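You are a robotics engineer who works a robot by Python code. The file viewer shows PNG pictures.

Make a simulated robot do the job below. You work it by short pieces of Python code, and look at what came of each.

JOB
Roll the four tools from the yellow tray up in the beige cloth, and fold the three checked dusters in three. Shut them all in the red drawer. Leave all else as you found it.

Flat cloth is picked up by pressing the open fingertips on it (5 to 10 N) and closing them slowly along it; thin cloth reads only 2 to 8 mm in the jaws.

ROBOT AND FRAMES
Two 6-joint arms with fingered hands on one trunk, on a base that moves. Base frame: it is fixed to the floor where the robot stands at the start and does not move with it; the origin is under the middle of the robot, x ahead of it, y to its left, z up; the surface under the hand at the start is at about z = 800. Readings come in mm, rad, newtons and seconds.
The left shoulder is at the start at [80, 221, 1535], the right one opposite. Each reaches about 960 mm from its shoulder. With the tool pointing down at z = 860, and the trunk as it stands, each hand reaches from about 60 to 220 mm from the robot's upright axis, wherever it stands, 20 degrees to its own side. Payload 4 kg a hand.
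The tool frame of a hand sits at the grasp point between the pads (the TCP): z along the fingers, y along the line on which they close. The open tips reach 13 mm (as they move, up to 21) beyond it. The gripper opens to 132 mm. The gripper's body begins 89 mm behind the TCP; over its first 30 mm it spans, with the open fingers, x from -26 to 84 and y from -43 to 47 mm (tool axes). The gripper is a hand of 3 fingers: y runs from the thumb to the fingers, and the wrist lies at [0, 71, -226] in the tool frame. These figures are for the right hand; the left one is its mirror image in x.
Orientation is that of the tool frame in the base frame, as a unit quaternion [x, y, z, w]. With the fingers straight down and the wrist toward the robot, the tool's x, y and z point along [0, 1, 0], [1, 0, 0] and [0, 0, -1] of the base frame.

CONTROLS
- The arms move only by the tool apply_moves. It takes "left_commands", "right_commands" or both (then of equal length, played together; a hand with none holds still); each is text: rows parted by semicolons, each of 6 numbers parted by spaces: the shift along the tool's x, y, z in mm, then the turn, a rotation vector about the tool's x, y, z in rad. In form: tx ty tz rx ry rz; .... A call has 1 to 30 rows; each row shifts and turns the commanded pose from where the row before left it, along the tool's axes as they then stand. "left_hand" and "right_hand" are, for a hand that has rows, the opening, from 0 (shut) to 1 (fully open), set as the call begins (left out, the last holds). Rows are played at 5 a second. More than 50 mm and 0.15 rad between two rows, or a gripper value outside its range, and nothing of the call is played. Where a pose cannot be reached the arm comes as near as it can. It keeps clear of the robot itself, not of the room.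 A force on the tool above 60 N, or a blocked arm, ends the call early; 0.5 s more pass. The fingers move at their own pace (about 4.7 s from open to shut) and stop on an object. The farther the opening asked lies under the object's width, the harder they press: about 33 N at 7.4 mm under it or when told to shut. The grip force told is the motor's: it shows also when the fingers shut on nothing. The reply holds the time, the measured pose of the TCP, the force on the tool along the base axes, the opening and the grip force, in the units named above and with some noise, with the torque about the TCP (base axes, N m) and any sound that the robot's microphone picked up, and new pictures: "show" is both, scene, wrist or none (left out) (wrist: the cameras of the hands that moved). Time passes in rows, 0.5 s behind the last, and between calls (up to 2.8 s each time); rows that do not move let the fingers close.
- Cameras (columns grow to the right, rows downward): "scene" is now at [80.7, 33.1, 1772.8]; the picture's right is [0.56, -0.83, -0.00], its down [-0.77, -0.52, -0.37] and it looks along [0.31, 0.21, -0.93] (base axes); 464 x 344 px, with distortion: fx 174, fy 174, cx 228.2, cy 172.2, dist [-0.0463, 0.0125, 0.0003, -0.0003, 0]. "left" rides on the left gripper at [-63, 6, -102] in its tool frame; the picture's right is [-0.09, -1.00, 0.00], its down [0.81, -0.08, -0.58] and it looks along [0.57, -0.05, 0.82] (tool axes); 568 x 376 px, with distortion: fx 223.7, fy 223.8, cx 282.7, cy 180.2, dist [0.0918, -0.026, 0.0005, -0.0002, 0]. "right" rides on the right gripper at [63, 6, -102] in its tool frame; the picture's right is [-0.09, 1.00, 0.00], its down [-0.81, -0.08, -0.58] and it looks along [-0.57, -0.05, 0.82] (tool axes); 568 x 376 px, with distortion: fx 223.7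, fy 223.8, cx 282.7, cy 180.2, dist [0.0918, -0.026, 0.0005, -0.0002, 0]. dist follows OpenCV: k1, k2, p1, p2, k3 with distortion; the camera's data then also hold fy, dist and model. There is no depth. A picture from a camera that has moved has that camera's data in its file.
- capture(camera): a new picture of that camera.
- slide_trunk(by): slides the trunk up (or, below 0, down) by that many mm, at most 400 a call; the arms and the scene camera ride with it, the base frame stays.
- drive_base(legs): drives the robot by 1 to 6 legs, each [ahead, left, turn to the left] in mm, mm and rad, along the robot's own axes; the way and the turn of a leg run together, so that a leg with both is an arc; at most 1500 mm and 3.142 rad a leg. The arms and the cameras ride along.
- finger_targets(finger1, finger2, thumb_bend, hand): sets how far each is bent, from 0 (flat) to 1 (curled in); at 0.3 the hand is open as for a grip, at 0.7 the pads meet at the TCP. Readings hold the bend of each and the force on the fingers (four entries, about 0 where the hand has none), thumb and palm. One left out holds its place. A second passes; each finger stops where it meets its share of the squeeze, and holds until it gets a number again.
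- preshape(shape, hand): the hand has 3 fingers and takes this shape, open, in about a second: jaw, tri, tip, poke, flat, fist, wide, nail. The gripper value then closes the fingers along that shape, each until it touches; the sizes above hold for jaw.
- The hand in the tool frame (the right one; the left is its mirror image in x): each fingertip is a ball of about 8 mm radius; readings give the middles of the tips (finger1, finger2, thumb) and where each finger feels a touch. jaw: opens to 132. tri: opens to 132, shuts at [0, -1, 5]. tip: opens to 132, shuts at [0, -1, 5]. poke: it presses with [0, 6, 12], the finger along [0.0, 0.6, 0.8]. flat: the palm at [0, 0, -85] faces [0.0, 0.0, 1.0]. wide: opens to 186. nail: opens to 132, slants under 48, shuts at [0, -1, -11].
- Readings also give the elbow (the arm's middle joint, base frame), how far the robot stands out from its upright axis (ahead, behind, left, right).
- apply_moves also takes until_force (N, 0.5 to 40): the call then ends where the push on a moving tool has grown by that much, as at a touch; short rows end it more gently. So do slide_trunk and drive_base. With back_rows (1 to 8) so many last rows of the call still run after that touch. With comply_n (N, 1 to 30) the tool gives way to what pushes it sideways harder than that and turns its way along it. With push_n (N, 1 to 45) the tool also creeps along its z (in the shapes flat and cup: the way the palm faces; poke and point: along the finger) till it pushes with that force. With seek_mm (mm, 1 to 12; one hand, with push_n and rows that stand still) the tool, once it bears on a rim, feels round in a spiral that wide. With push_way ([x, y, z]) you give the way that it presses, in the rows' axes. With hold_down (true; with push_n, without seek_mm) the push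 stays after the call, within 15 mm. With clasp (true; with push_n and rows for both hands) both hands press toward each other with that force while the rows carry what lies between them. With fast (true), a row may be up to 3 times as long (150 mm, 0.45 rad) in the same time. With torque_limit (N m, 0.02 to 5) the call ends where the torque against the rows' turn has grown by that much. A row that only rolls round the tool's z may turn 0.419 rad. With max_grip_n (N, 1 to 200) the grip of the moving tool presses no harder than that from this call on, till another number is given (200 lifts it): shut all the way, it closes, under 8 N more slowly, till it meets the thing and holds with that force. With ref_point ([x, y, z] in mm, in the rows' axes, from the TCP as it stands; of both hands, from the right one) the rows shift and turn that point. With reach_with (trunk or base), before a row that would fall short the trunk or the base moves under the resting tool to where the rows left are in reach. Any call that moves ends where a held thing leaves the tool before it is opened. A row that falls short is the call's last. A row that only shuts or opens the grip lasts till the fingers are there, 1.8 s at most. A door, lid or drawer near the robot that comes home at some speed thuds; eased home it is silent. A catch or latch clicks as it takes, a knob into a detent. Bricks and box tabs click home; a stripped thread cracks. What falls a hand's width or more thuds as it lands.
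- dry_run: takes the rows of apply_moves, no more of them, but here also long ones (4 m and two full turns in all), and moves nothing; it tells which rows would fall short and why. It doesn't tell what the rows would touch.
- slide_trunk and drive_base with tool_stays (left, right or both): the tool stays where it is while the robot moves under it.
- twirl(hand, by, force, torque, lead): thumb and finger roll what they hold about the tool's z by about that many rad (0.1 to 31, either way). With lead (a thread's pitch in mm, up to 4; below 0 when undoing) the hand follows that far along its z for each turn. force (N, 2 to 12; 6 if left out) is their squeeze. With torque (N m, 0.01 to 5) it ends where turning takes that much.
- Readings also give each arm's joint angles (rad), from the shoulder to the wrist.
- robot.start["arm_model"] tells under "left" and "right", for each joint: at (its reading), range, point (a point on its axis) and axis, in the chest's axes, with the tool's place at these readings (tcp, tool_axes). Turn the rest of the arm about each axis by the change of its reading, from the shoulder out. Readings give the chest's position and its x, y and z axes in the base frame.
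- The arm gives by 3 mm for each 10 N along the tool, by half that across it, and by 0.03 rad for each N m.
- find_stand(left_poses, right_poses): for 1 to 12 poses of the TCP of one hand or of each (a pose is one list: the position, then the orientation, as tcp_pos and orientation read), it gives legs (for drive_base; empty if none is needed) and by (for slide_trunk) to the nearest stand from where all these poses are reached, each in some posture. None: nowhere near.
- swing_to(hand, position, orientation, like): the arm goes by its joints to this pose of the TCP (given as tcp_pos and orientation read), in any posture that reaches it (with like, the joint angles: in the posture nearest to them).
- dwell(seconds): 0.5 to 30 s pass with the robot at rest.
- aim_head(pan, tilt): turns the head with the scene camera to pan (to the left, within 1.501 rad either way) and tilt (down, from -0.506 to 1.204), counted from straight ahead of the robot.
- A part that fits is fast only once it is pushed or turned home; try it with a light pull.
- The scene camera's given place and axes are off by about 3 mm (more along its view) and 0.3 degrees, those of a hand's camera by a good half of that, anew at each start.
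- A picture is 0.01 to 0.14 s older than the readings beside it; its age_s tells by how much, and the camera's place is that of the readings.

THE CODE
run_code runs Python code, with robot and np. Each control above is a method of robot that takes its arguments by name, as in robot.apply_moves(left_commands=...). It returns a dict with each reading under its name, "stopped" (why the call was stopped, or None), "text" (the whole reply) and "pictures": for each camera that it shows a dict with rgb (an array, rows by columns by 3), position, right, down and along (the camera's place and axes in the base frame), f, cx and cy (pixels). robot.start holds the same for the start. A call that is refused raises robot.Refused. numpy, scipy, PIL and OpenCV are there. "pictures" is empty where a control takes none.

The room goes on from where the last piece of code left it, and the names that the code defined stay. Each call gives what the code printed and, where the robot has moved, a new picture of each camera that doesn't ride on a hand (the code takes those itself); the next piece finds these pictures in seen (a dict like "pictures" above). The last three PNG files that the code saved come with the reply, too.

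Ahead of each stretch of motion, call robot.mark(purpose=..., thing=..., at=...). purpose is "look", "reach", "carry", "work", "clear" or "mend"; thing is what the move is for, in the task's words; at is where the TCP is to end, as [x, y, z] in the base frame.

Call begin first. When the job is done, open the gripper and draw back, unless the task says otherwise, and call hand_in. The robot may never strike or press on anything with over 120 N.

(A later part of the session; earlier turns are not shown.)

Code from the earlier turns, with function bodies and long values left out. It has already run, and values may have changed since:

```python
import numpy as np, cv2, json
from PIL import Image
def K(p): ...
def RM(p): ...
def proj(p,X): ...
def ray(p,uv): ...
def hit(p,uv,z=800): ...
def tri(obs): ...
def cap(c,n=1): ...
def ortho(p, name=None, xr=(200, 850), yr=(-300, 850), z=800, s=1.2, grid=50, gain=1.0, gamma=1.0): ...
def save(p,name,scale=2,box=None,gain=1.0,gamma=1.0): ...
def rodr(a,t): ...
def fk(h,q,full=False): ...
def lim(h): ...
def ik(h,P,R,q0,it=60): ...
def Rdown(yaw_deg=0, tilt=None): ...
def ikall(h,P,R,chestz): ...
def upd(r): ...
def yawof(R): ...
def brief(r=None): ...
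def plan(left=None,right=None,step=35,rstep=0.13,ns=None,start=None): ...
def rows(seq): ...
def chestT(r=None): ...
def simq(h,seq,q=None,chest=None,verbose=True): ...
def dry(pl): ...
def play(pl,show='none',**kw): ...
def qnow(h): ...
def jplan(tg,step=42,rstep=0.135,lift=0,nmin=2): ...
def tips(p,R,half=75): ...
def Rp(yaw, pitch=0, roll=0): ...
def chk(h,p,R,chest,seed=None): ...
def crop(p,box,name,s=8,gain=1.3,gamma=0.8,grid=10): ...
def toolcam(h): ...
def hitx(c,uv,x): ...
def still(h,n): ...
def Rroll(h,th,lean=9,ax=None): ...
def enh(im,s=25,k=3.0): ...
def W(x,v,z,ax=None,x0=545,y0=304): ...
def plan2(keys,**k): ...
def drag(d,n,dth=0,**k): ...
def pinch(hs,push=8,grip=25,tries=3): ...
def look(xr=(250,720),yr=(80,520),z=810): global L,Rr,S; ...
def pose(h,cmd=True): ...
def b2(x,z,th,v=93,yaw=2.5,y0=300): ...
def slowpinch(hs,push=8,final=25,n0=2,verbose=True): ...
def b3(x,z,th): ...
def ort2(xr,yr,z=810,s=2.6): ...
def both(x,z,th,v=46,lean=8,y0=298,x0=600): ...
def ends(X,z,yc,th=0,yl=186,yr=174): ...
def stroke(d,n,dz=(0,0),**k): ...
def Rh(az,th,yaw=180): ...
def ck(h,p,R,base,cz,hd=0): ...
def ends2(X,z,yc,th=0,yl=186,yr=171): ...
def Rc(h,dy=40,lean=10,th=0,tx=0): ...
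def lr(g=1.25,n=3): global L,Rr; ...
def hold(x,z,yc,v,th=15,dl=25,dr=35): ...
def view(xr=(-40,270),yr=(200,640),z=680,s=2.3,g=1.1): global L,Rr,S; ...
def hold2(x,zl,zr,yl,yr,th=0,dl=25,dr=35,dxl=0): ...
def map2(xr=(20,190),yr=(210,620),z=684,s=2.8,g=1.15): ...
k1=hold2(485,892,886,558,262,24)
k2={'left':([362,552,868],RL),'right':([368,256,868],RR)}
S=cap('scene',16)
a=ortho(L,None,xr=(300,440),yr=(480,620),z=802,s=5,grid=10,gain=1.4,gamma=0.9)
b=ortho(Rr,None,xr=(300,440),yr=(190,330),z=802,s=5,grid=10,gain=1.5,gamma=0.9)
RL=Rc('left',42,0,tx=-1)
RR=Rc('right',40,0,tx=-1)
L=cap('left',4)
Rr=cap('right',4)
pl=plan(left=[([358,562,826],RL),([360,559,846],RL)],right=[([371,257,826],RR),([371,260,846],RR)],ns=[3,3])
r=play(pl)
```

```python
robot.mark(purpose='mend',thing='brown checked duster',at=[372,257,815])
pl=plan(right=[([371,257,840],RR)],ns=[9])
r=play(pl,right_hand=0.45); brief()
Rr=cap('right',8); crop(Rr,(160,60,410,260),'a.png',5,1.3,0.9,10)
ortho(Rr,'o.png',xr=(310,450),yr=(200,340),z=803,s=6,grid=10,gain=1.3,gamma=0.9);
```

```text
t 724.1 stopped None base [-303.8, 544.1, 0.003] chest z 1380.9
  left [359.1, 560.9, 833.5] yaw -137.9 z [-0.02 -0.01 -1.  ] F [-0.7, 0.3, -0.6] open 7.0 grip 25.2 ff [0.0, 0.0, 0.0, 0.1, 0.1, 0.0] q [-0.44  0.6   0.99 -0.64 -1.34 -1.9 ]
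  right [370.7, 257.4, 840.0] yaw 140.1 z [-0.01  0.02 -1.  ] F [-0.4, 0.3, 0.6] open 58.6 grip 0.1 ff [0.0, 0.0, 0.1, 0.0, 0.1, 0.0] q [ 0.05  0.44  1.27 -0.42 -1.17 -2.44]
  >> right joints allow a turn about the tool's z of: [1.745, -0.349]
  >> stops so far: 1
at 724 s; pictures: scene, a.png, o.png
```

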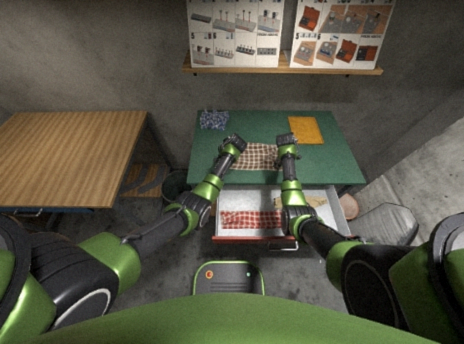

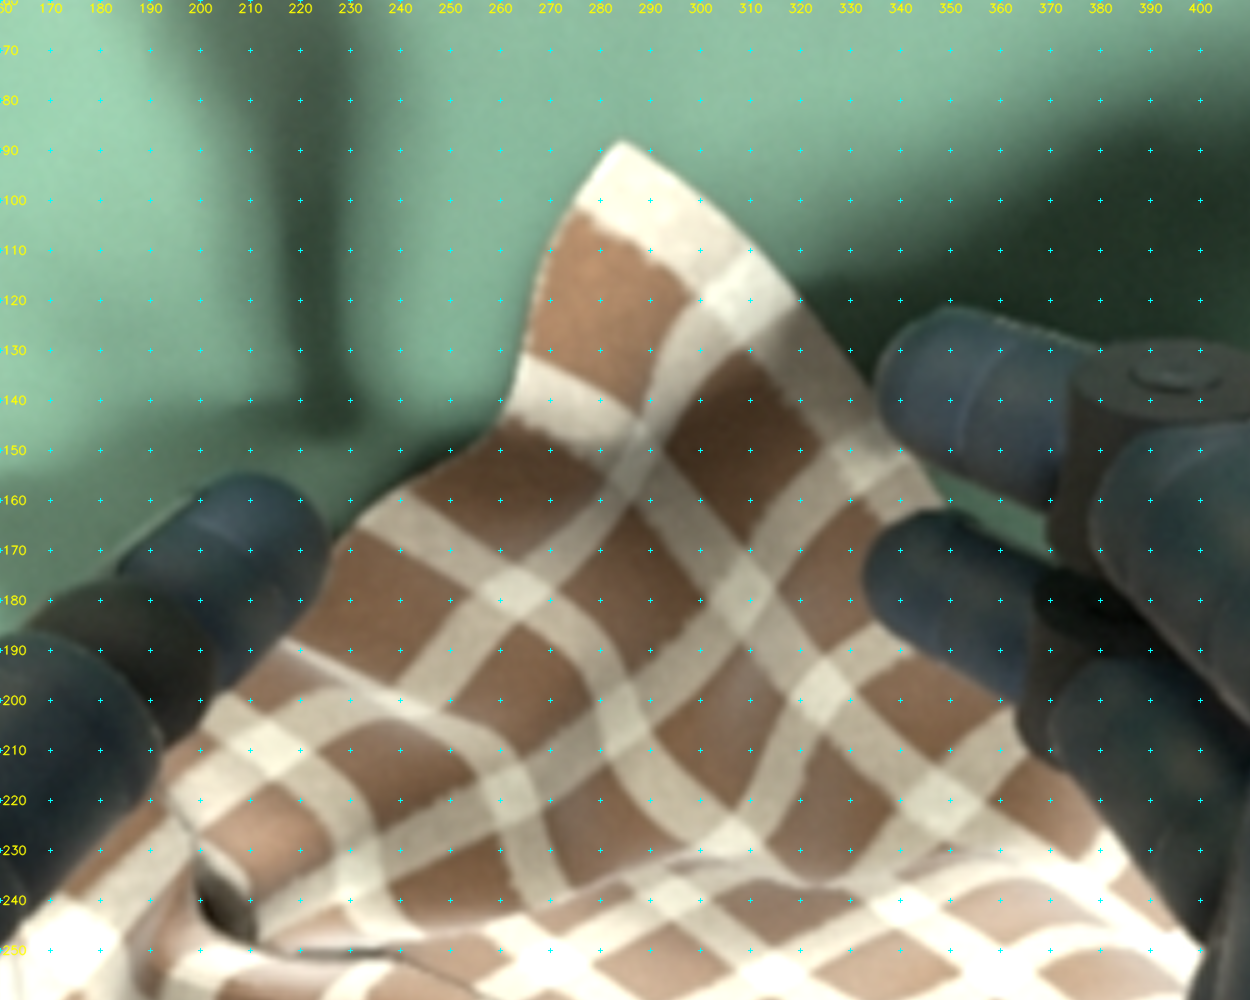

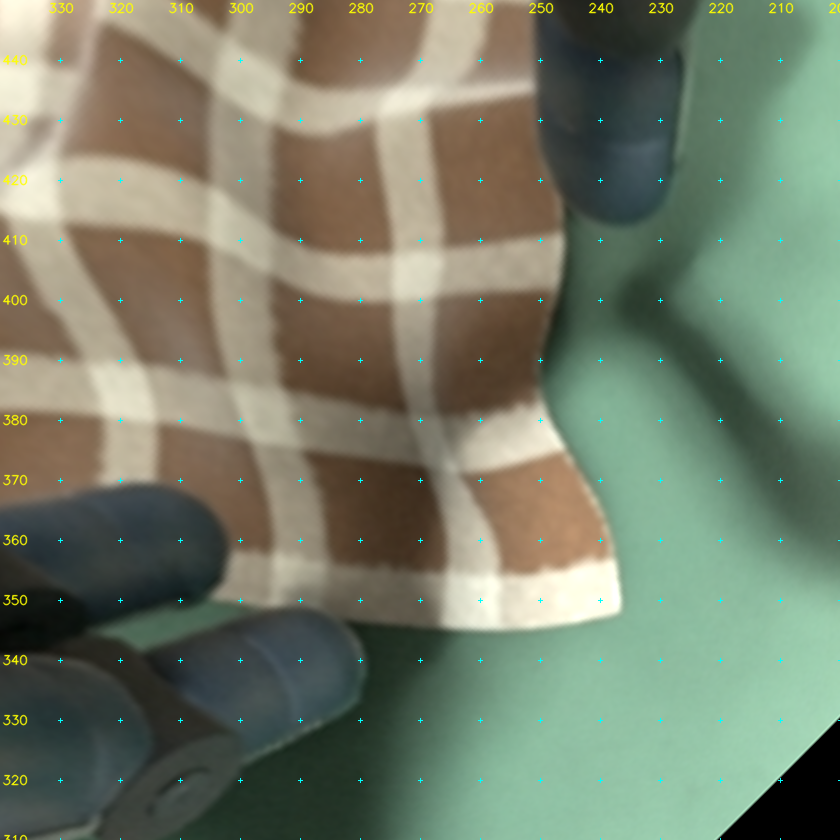

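```python
RR=Rc('right',35,-4,tx=-1.5)
pl=plan(right=[([370,261,826],RR),([370,261,817.5],RR)],ns=[2,2])
dry(pl); r=play(pl); brief()
if abs(r['right_tcp_pos'][2]-817.5)<2:
    r=slowpinch('right',push=8,final=25); brief()
Rr=cap('right',6); crop(Rr,(160,60,410,260),'a.png',5,1.5,0.85,10)
```

```text
every row is in reach
right fingertips at the last pose, as now bent (base frame): [[331.0, 272.0, 814.0], [346.0, 292.0, 813.0], [401.0, 238.0, 813.0]]
t 725.3 stopped None base [-303.8, 544.1, 0.003] chest z 1380.9
  left [359.0, 560.9, 833.5] yaw -137.9 z [-0.02 -0.01 -1.  ] F [-0.2, 0.5, -0.6] open 7.0 grip 24.9 ff [0.1, 0.1, 0.1, 0.1, 0.0, 0.0] q [-0.44  0.6   0.99 -0.64 -1.34 -1.9 ]
  right [370.2, 260.5, 817.7] yaw 144.8 z [-0.06 -0.05 -1.  ] F [-0.1, 0.6, 0.9] open 58.6 grip 0.1 ff [0.0, 0.0, 0.1, 0.0, 0.0, 0.0] q [ 0.02  0.46  1.17 -0.46 -1.12 -2.48]
  >> right joints allow a turn about the tool's z of: [1.396, -0.349]
  >> stops so far: 1
  slow 0  [(1.4, 6.6, 9.1)]
  firm  [(0.0, 25.2, 3.1)]
t 734.6 stopped None base [-303.8, 544.1, 0.003] chest z 1380.9
  left [358.9, 561.1, 833.7] yaw -137.9 z [-0.02 -0.01 -1.  ] F [-0.4, 0.4, -0.9] open 7.0 grip 25.3 ff [0.1, 0.1, 0.0, 0.0, 0.0, 0.1] q [-0.44  0.6   0.99 -0.64 -1.34 -1.9 ]
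  right [369.6, 260.7, 814.4] yaw 144.7 z [-0.06 -0.05 -1.  ] F [0.0, 0.4, 3.1] open 0.0 grip 25.2 ff [0.1, 0.0, 0.0, 0.0, 0.0, 0.0] q [ 0.02  0.46  1.16 -0.46 -1.11 -2.48]
  >> right joints allow a turn about the tool's z of: [1.222, -0.349]
  >> stops so far: 1
at 735 s; pictures: scene, a.png
```

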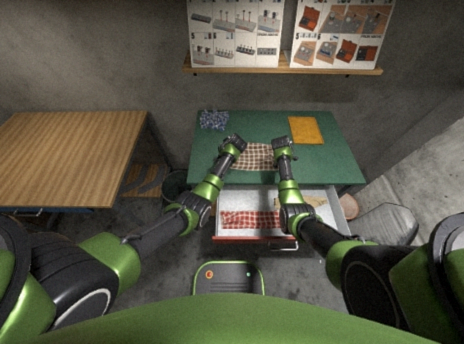

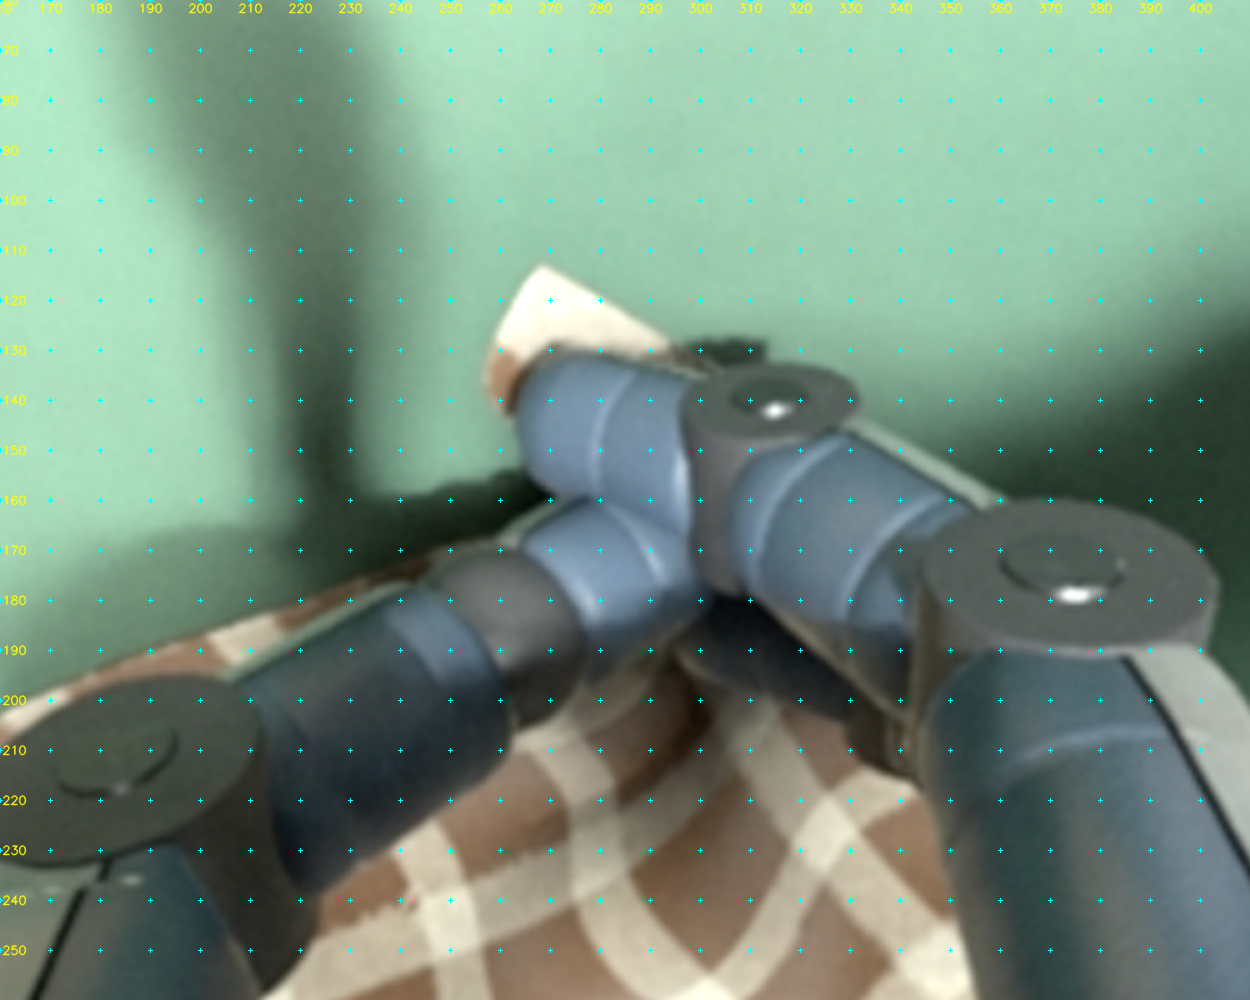

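```python
RL=pose('left')[1]
pl=plan(left=[([360,545,833],RL),([361,522,832],RL)],right=[([370,262,824],RR),([370,263,838],RR)],ns=[3,3])
r=play(pl); brief()
Rr=cap('right',6); crop(Rr,(160,60,410,260),'a.png',5,1.5,0.85,10)
```

```text
t 736.2 stopped stopped in row 6 (right hand): the held thing left the tool; the commanded pose is now the measured one base [-303.7, 544.1, 0.003] chest z 1380.9
  left [360.9, 525.7, 832.6] yaw -137.9 z [-0.02 -0.01 -1.  ] F [-0.6, 0.5, 0.2] open 7.0 grip 25.2 ff [0.1, 0.0, 0.0, 0.0, 0.1, 0.1] q [-0.49  0.67  0.86 -0.66 -1.33 -1.82]
  right [370.0, 262.0, 835.5] yaw 144.8 z [-0.06 -0.04 -1.  ] F [-0.4, 0.3, 1.0] open 0.0 grip 19.5 ff [0.0, 0.0, 0.0, 0.0, 0.1, 0.0] q [ 0.03  0.46  1.23 -0.44 -1.17 -2.51]
  >> left joints allow a turn about the tool's z of: [0.873, -0.524]
  >> right joints allow a turn about the tool's z of: [1.571, -0.349]
  >> stops so far: 1
  >> stopped in row 6 (right hand): the held thing left the tool; the commanded pose is now the measured one
at 736 s; pictures: scene, a.png
```

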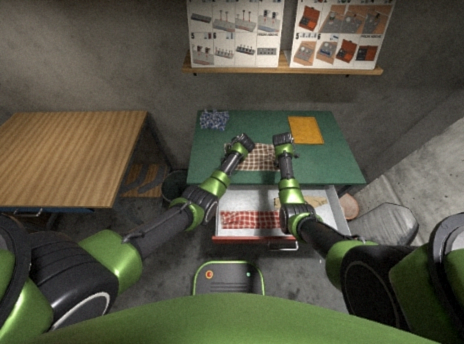

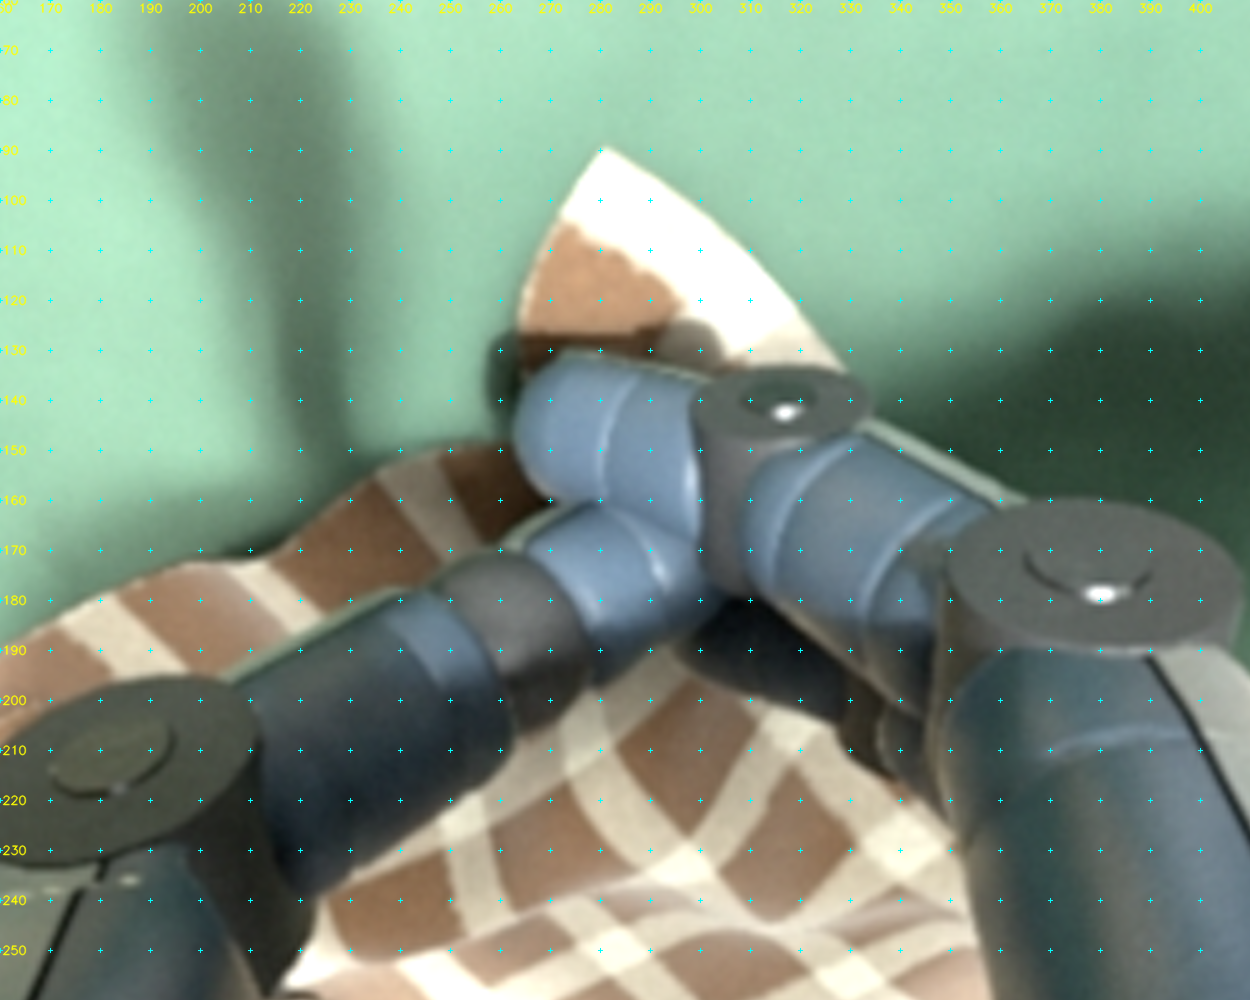

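```python
RR=Rc('right',15,0,tx=-1)
pl=plan(right=[([372,263,836],RR)],ns=[8]); dry(pl)
r=play(pl,right_hand=0.38); brief()
Rr=cap('right',8); crop(Rr,(160,60,410,260),'a.png',5,1.3,0.9,10)
ortho(Rr,'o.png',xr=(310,450),yr=(200,340),z=803,s=6,grid=10,gain=1.3,gamma=0.9);
```

```text
every row is in reach
right fingertips at the last pose, as now bent (base frame): [[368.0, 252.0, 833.0], [362.0, 278.0, 836.0], [366.0, 265.0, 839.0]]
t 738.5 stopped None base [-303.7, 544.1, 0.003] chest z 1380.9
  left [361.0, 525.5, 832.8] yaw -137.9 z [-0.02 -0.01 -1.  ] F [-1.0, 0.5, 0.2] open 7.0 grip 24.8 ff [0.0, 0.0, 0.1, 0.0, 0.0, 0.0] q [-0.49  0.67  0.86 -0.65 -1.33 -1.82]
  right [372.2, 263.0, 836.7] yaw 164.9 z [-0.01  0.   -1.  ] F [0.4, 0.0, 0.8] open 50.8 grip 0.0 ff [0.1, 0.1, 0.0, 0.1, 0.0, 0.0] q [ 0.09  0.41  1.31 -0.13 -1.04 -2.93]
  >> right joints allow a turn about the tool's z of: [2.094, 0.0]
  >> stops so far: 1
at 738 s; pictures: scene, a.png, o.png
```

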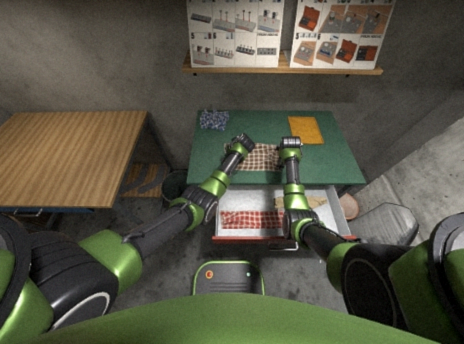

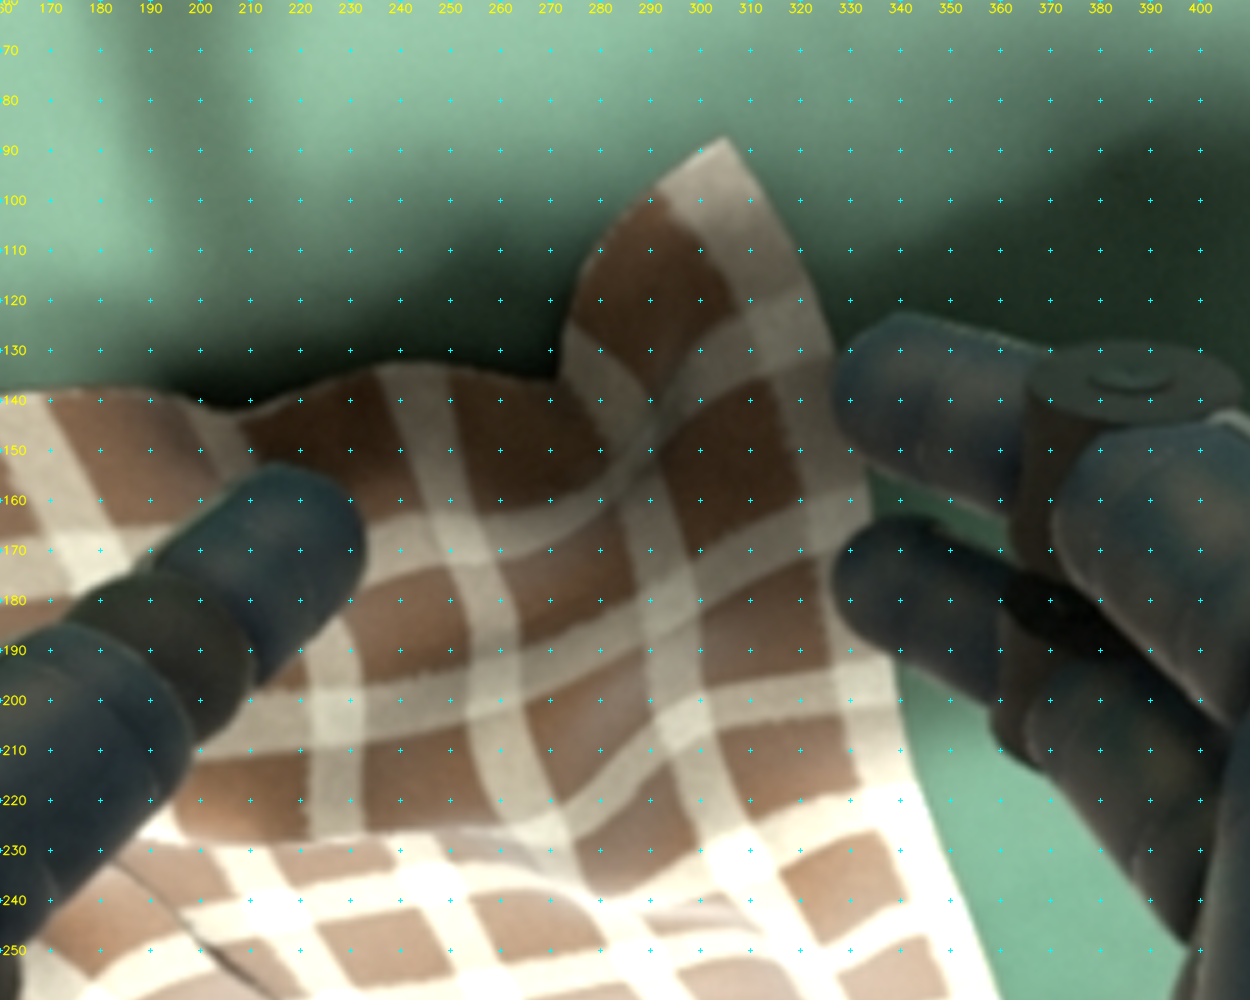

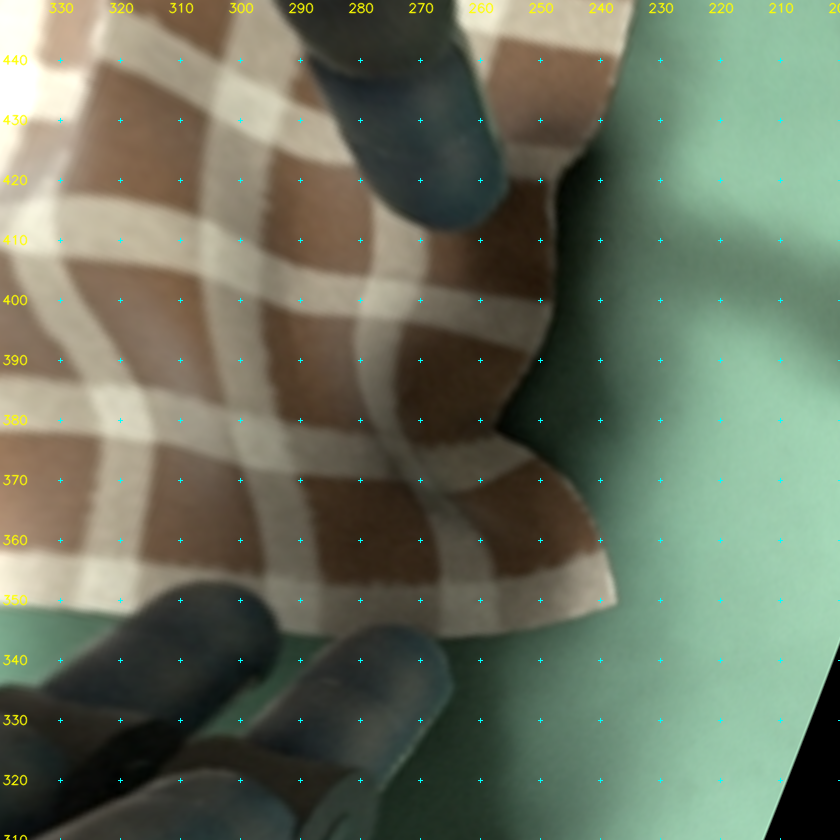

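```python
pl=plan(right=[([368,265,826],RR),([367.5,265.5,817.5],RR)],ns=[2,2])
r=play(pl); brief()
if abs(r['right_tcp_pos'][2]-817.5)<2:
    r=slowpinch('right',push=8,final=25); brief()
Rr=cap('right',6); crop(Rr,(160,60,410,260),'a.png',5,1.5,0.85,10)
```

```text
t 739.6 stopped None base [-303.8, 544.1, 0.003] chest z 1380.9
  left [361.1, 525.6, 832.7] yaw -137.9 z [-0.02 -0.01 -1.  ] F [-0.8, 0.4, -0.1] open 7.0 grip 24.7 ff [0.0, 0.0, 0.0, 0.0, 0.0, 0.0] q [-0.49  0.67  0.86 -0.66 -1.33 -1.82]
  right [367.3, 265.4, 817.3] yaw 164.9 z [-0.02  0.01 -1.  ] F [-0.5, 0.8, 1.4] open 50.8 grip 0.1 ff [0.1, 0.1, 0.1, 0.0, 0.0, 0.0] q [ 0.08  0.4   1.27 -0.14 -1.   -2.92]
  >> right joints allow a turn about the tool's z of: [1.92, 0.0]
  >> stops so far: 1
  slow 0  [(14.8, 6.8, 8.7)]
  firm  [(11.9, 25.5, 3.0)]
t 745.8 stopped None base [-303.7, 544.1, 0.003] chest z 1380.9
  left [361.0, 525.8, 833.0] yaw -137.9 z [-0.02 -0.01 -1.  ] F [-0.6, 0.4, 0.1] open 7.0 grip 25.3 ff [0.1, 0.0, 0.0, 0.0, 0.0, 0.0] q [-0.49  0.67  0.86 -0.65 -1.33 -1.82]
  right [367.4, 265.7, 812.8] yaw 164.9 z [-0.02  0.01 -1.  ] F [0.7, 0.6, 3.0] open 11.9 grip 25.5 ff [0.0, 0.1, 0.0, 0.0, 0.1, 0.0] q [ 0.08  0.4   1.26 -0.14 -0.99 -2.92]
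  >> right joints allow a turn about the tool's z of: [1.92, 0.0]
  >> stops so far: 1
at 746 s; pictures: scene, a.png
```

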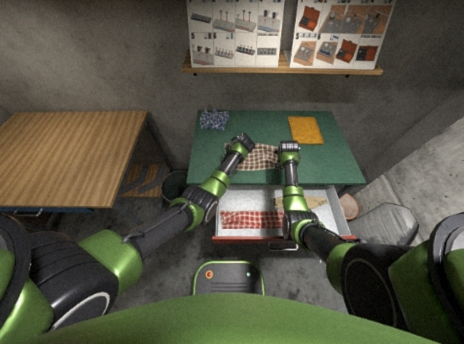

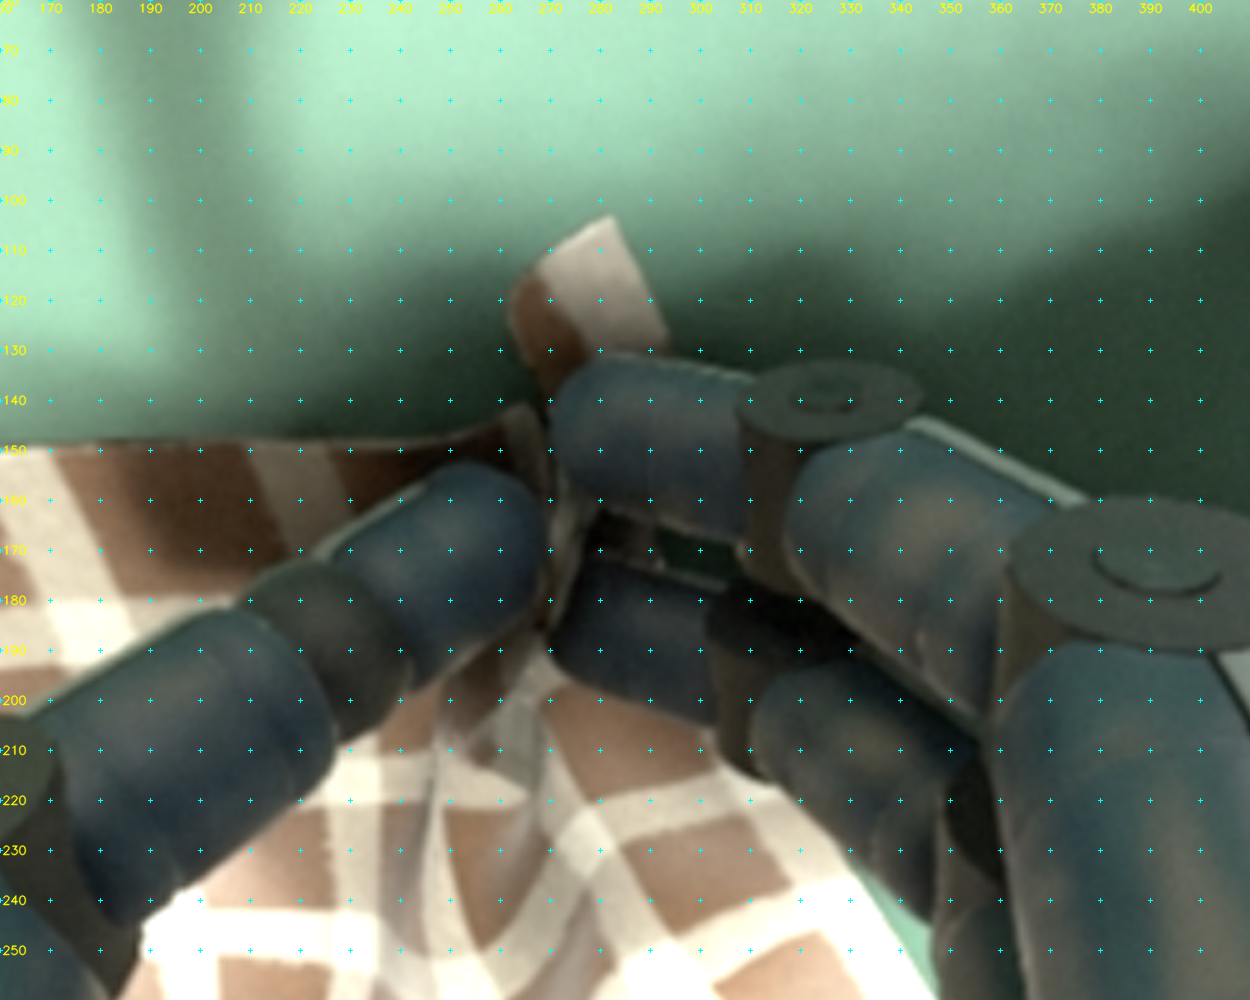

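```python
robot.mark(purpose='carry',thing='brown checked duster',at=[150,264,1075])
k1={'left':([361,532,846],pose('left')[1]),'right':([367,265,830],pose('right')[1])}
ks=[k1,hold2(365,905,897,552,264,3,36,20),hold2(345,1030,1022,555,264,8,33,22),hold2(290,1090,1082,556,264,10,30,25),hold2(165,1080,1072,556,264,10,30,25)]
pl=plan2(ks,step=[7,20,26,22,20]); print(len(pl['left'])); dry(pl)
r=play(pl); brief()
r=upd(robot.dwell(seconds=2))
lr(1.3,3); S=cap('scene',10); crop(S,(200,140,320,240),'s.png',10,1.4,0.85,10)
```

```text
24
every row is in reach
left fingertips at the last pose, as now bent (base frame): [[165.0, 570.0, 1078.0], [177.0, 549.0, 1080.0], [177.0, 563.0, 1082.0]]
right fingertips at the last pose, as now bent (base frame): [[156.0, 255.0, 1067.0], [169.0, 276.0, 1071.0], [177.0, 259.0, 1073.0]]
t 751.1 stopped None base [-303.8, 544.1, 0.003] chest z 1380.9
  left [164.8, 556.2, 1079.9] yaw -149.4 z [ 0.17 -0.   -0.98] F [-0.3, -0.2, -0.6] open 6.7 grip 25.4 ff [0.0, 0.0, 0.0, 0.1, 0.0, 0.0] q [-0.71  0.3   2.22 -0.83 -1.94 -2.42]
  right [164.7, 265.1, 1071.6] yaw 155.1 z [ 0.17  0.   -0.99] F [-0.7, 1.0, 0.3] open 8.1 grip 24.9 ff [0.1, 0.1, 0.0, 0.0, 0.0, 0.0] q [ 0.11  0.1   2.5  -0.2  -1.75 -2.91]
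  >> left joints allow a turn about the tool's z of: [0.698, -0.175]
  >> right joints allow a turn about the tool's z of: [0.698, 0.0]
  >> stops so far: 1
at 754 s; pictures: scene, lr.png, s.png
```

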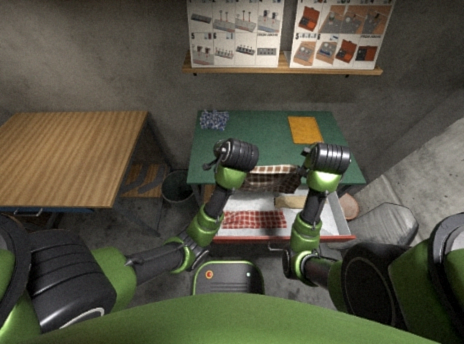

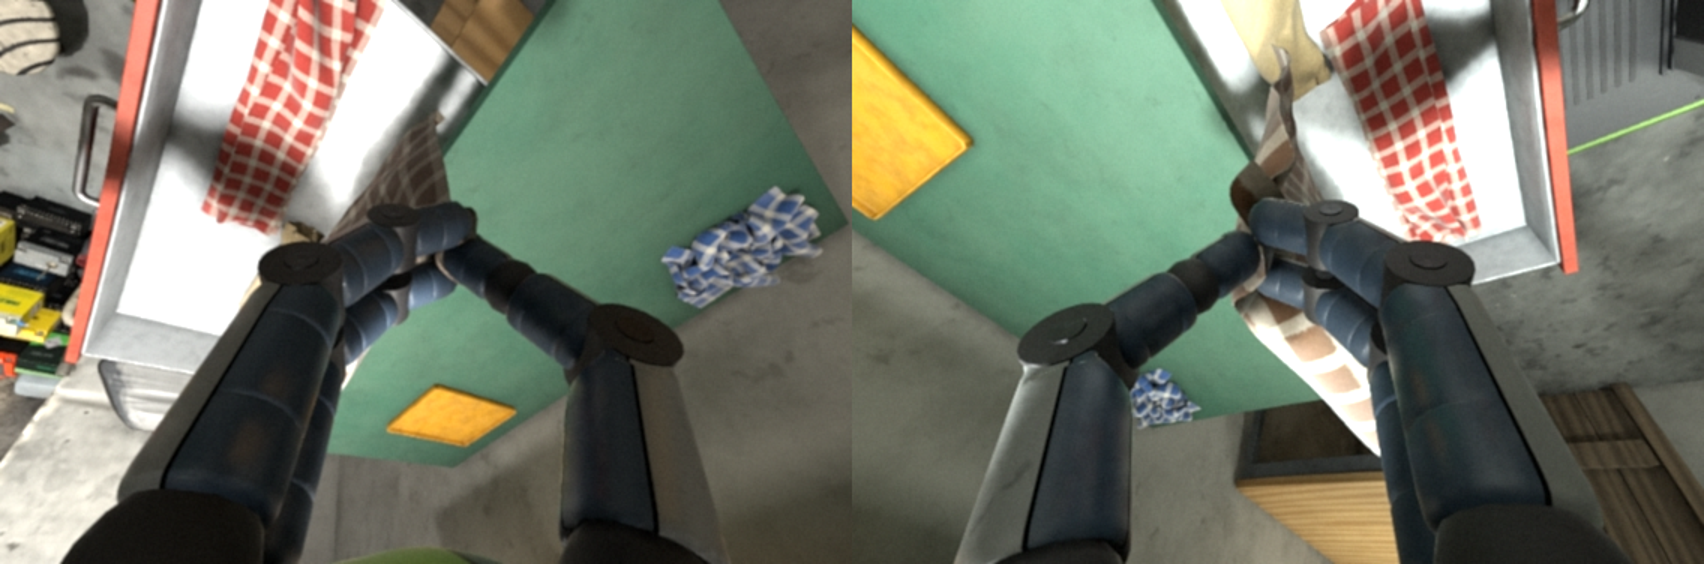

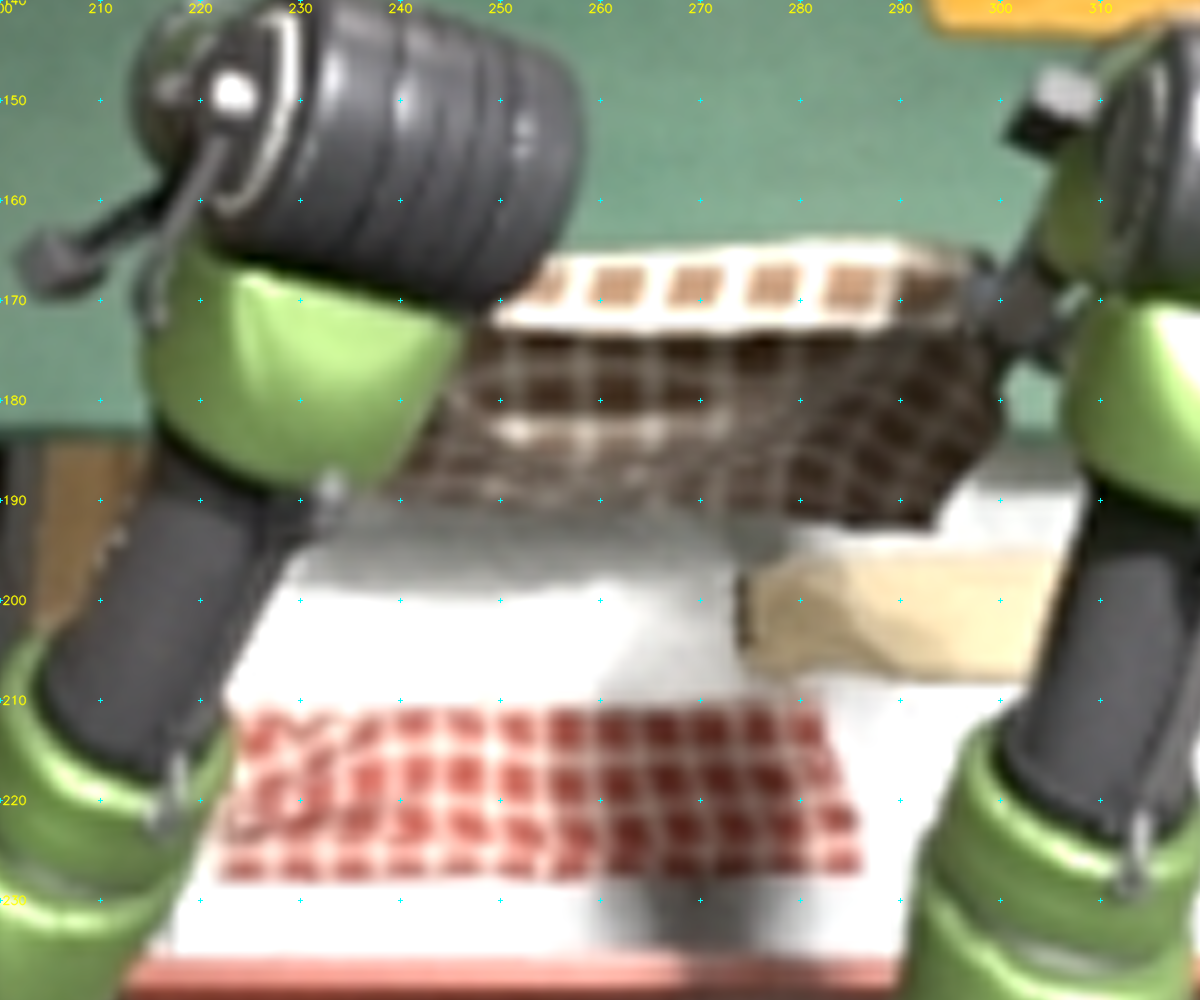

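```python
S=cap('scene',25); Rr=cap('right',10); L=cap('left',10)
crop(S,(228,158,306,202),'s.png',18,1.8,0.75,5)
crop(Rr,(240,15,340,145),'b.png',7,1.6,0.8,10)
crop(L,(215,60,325,165),'a.png',8,1.6,0.8,10)
```

```text
at 754 s; pictures: s.png, b.png, a.png
```

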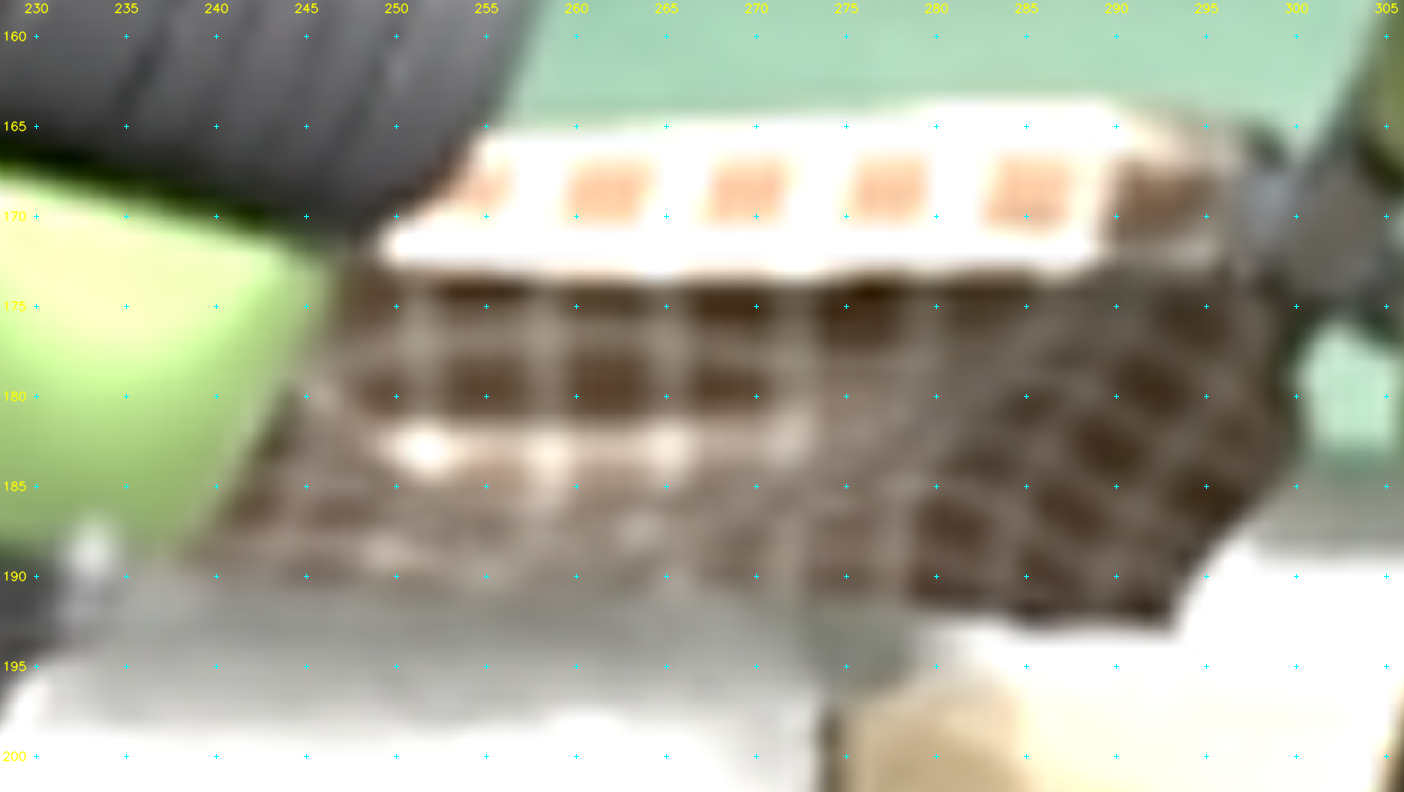

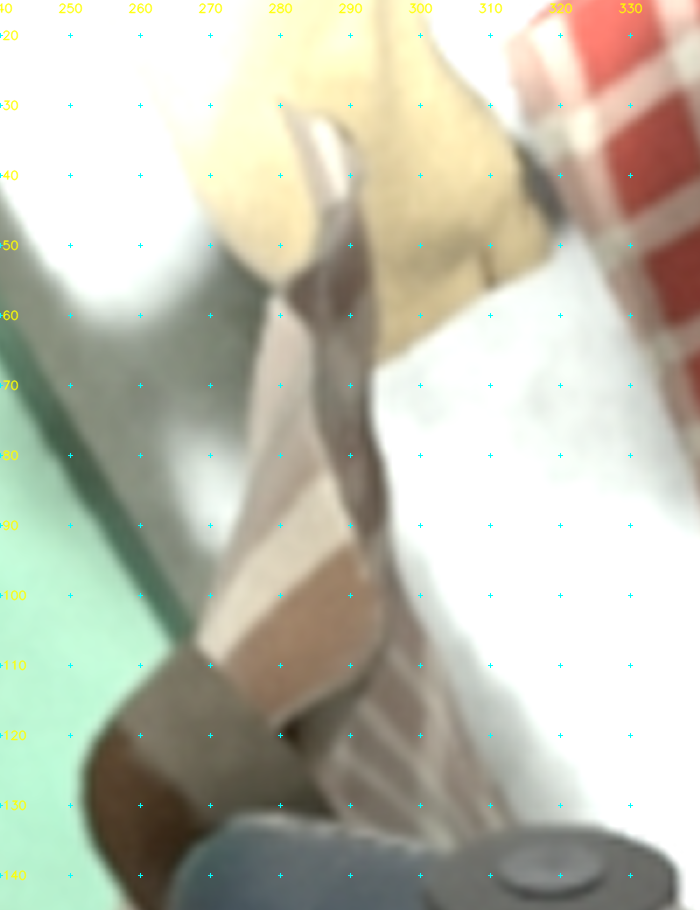

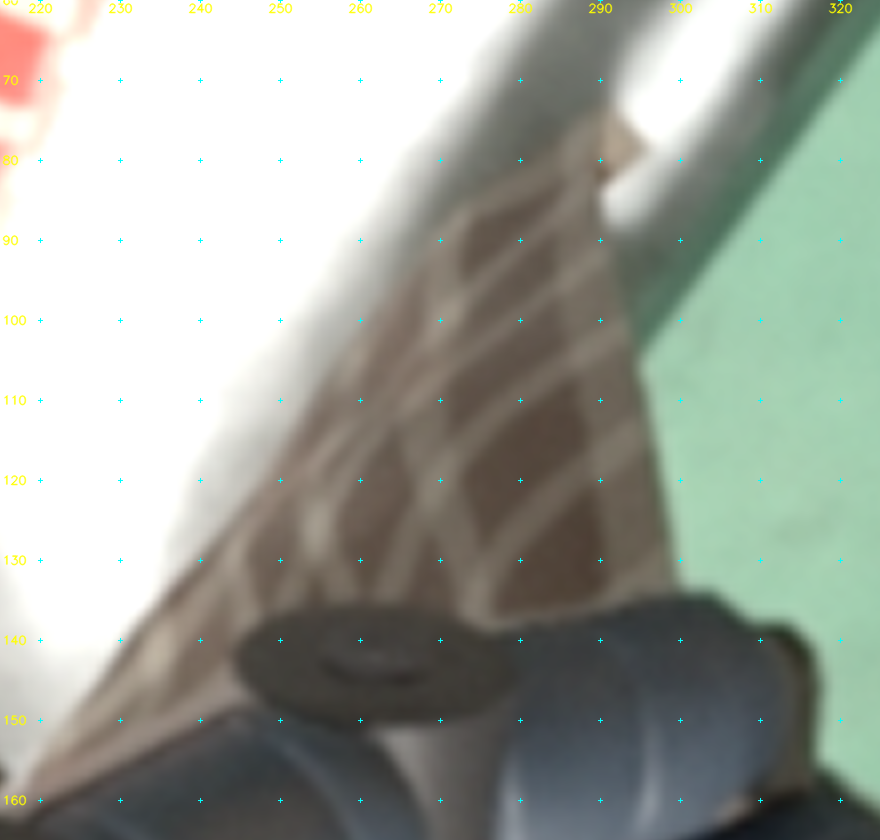

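```python
for a in [(281,30),(288,32)]:
    print(tri([(Rr,np.array(a,float)),(S,np.array([293.3,193.3]))]))
for a,b in [((272,87),(238,189.8)),((259,105),(243.5,190.3)),((272,87),(233,189.5)),((259,105),(238,189.8))]:
    print(a,b,tri([(L,np.array(a,float)),(S,np.array(b,float))]))
for z in (805,815,825): print(z,np.round(hit(L,np.array([[291,74.],[296,78],[272,87],[259,105],[247,125],[230,142]]),z),0).tolist())
for z in (805,815,825): print(z,np.round(hit(S,np.array([[244,190.3],[255,191.3],[266,191],[278,192],[285,193.2],[293.3,193.3]]),z),0).tolist())
print(np.round(hit(S,np.array([[223,211],[282,210.5],[222,228],[286,227.5],[273.5,207.5],[273.5,197],[290,208]]),684),0).tolist())
print(np.round(hit(Rr,np.array([[318,52],[293,67.5],[313,22.]]),680),0).tolist())
```

```text
(array([180.03783076, 219.49631261, 841.09829807]), [0.5831355520070548, 0.11978439245067576])
(array([171.84632351, 225.16603912, 856.07262583]), [0.5315387322173251, 0.10748603054420193])
(272, 87) (238, 189.8) (array([237.70051049, 502.59587214, 744.71112175]), [8.209088768311915, 2.4895956996003994])
(259, 105) (243.5, 190.3) (array([230.93468327, 468.28913913, 755.12040973]), [5.590182442150241, 1.7915335136683446])
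(272, 87) (233, 189.5) (array([214.72974709, 524.58228352, 806.53266425]), [2.938850250297269, 0.8011270570994918])
(259, 105) (238, 189.8) (array([205.72826062, 497.07665836, 824.98652401]), [0.9579320745235711, 0.2694403745648])
805 [[226.0, 560.0, 805.0], [237.0, 560.0, 805.0], [212.0, 528.0, 805.0], [210.0, 492.0, 805.0], [211.0, 450.0, 805.0], [202.0, 404.0, 805.0]]
815 [[223.0, 561.0, 815.0], [233.0, 561.0, 815.0], [209.0, 530.0, 815.0], [207.0, 495.0, 815.0], [208.0, 454.0, 815.0], [199.0, 410.0, 815.0]]
825 [[220.0, 562.0, 825.0], [230.0, 562.0, 825.0], [207.0, 532.0, 825.0], [205.0, 498.0, 825.0], [206.0, 459.0, 825.0], [197.0, 415.0, 825.0]]
805 [[214.0, 463.0, 805.0], [208.0, 406.0, 805.0], [210.0, 347.0, 805.0], [204.0, 284.0, 805.0], [197.0, 248.0, 805.0], [197.0, 204.0, 805.0]]
815 [[209.0, 464.0, 815.0], [203.0, 407.0, 815.0], [205.0, 350.0, 815.0], [200.0, 287.0, 815.0], [193.0, 252.0, 815.0], [192.0, 208.0, 815.0]]
825 [[204.0, 465.0, 825.0], [199.0, 409.0, 825.0], [200.0, 352.0, 825.0], [195.0, 291.0, 825.0], [188.0, 255.0, 825.0], [187.0, 213.0, 825.0]]
[[144.0, 576.0, 684.0], [147.0, 240.0, 684.0], [48.0, 580.0, 684.0], [51.0, 234.0, 684.0], [165.0, 287.0, 684.0], [231.0, 278.0, 684.0], [162.0, 192.0, 684.0]]
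[[168.0, 288.0, 680.0], [221.0, 288.0, 680.0], [158.0, 243.0, 680.0]]
at 754 s; pictures: none, as the robot has not moved
```

```python
def h3(xl,zl,xr,zr,th=0,yl=557,yr=263,dl=30,dr=28): return {'left':([xl,yl,zl],Rc('left',dl,0,th)),'right':([xr,yr,zr],Rc('right',dr,0,th))}
pre=h3(112,976,132,950,5)
path=[pre,h3(95,945,112,920,3),h3(45,890,55,866,0),h3(0,846,6,822,0),h3(42,842,46,816,0),h3(105,794,105,770,0),h3(138,762,140,740,0),h3(122,738,126,722,0),h3(76,715,92,715,0)]
pl=plan2(path,ns=[3,2,3,3,3,3,3,3,3]); dry(pl)
for h in ('left','right'):
    print(h,[ck(h,k[h][0],k[h][1],(-304,544),1381,0.003) for k in path])
```

```text
every row is in reach
left fingertips at the last pose, as now bent (base frame): [[76.0, 572.0, 713.0], [88.0, 551.0, 712.0], [89.0, 565.0, 714.0]]
right fingertips at the last pose, as now bent (base frame): [[87.0, 252.0, 712.0], [100.0, 272.0, 711.0], [105.0, 256.0, 713.0]]
left ['ok 0.16(j4)', 'ok 0.19(j4)', 'ok 0.22(j4)', 'ok 0.26(j4)', 'ok 0.33(j4)', 'ok 0.52(j4)', 'ok 0.63(j4)', 'ok 0.67(j4)', 'ok 0.66(j4)']
right ['ok 0.21(j5)', 'ok 0.22(j5)', 'ok 0.23(j5)', 'ok 0.25(j5)', 'ok 0.27(j5)', 'ok 0.33(j5)', 'ok 0.37(j5)', 'ok 0.39(j5)', 'ok 0.39(j5)']
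at 754 s; pictures: scene
```

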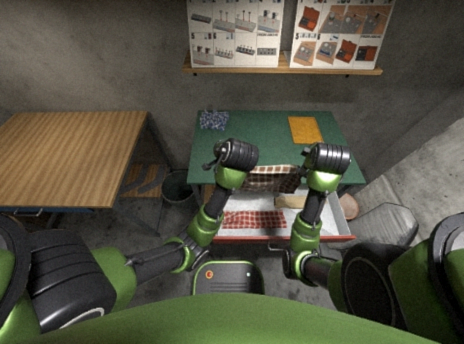

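```python
robot.mark(purpose='work',thing='brown checked duster',at=[92,263,715])
pl=plan2([h3(118,990,136,966,6),pre],step=[16,7])
r=play(pl); r=upd(robot.dwell(seconds=1)); brief()
lr(1.3,4); S=cap('scene',20); crop(S,(210,165,310,240),'s.png',13,1.5,0.8,5)
```

```text
t 758.0 stopped None base [-303.8, 544.1, 0.003] chest z 1380.9
  left [112.3, 558.0, 975.7] yaw -150.0 z [ 0.09 -0.   -1.  ] F [-0.2, -0.9, 0.0] open 6.7 grip 24.9 ff [0.1, 0.1, 0.1, 0.0, 0.1, 0.0] q [-0.77  0.06  2.19 -0.76 -1.85 -2.21]
  right [132.5, 263.0, 949.9] yaw 152.0 z [ 0.1 -0.  -1. ] F [-0.6, 1.5, 0.7] open 8.1 grip 25.4 ff [0.1, 0.0, 0.1, 0.1, 0.0, 0.0] q [ 0.11 -0.19  2.36 -0.24 -1.42 -2.8 ]
  >> stops so far: 1
at 758 s; pictures: scene, lr.png, s.png
```

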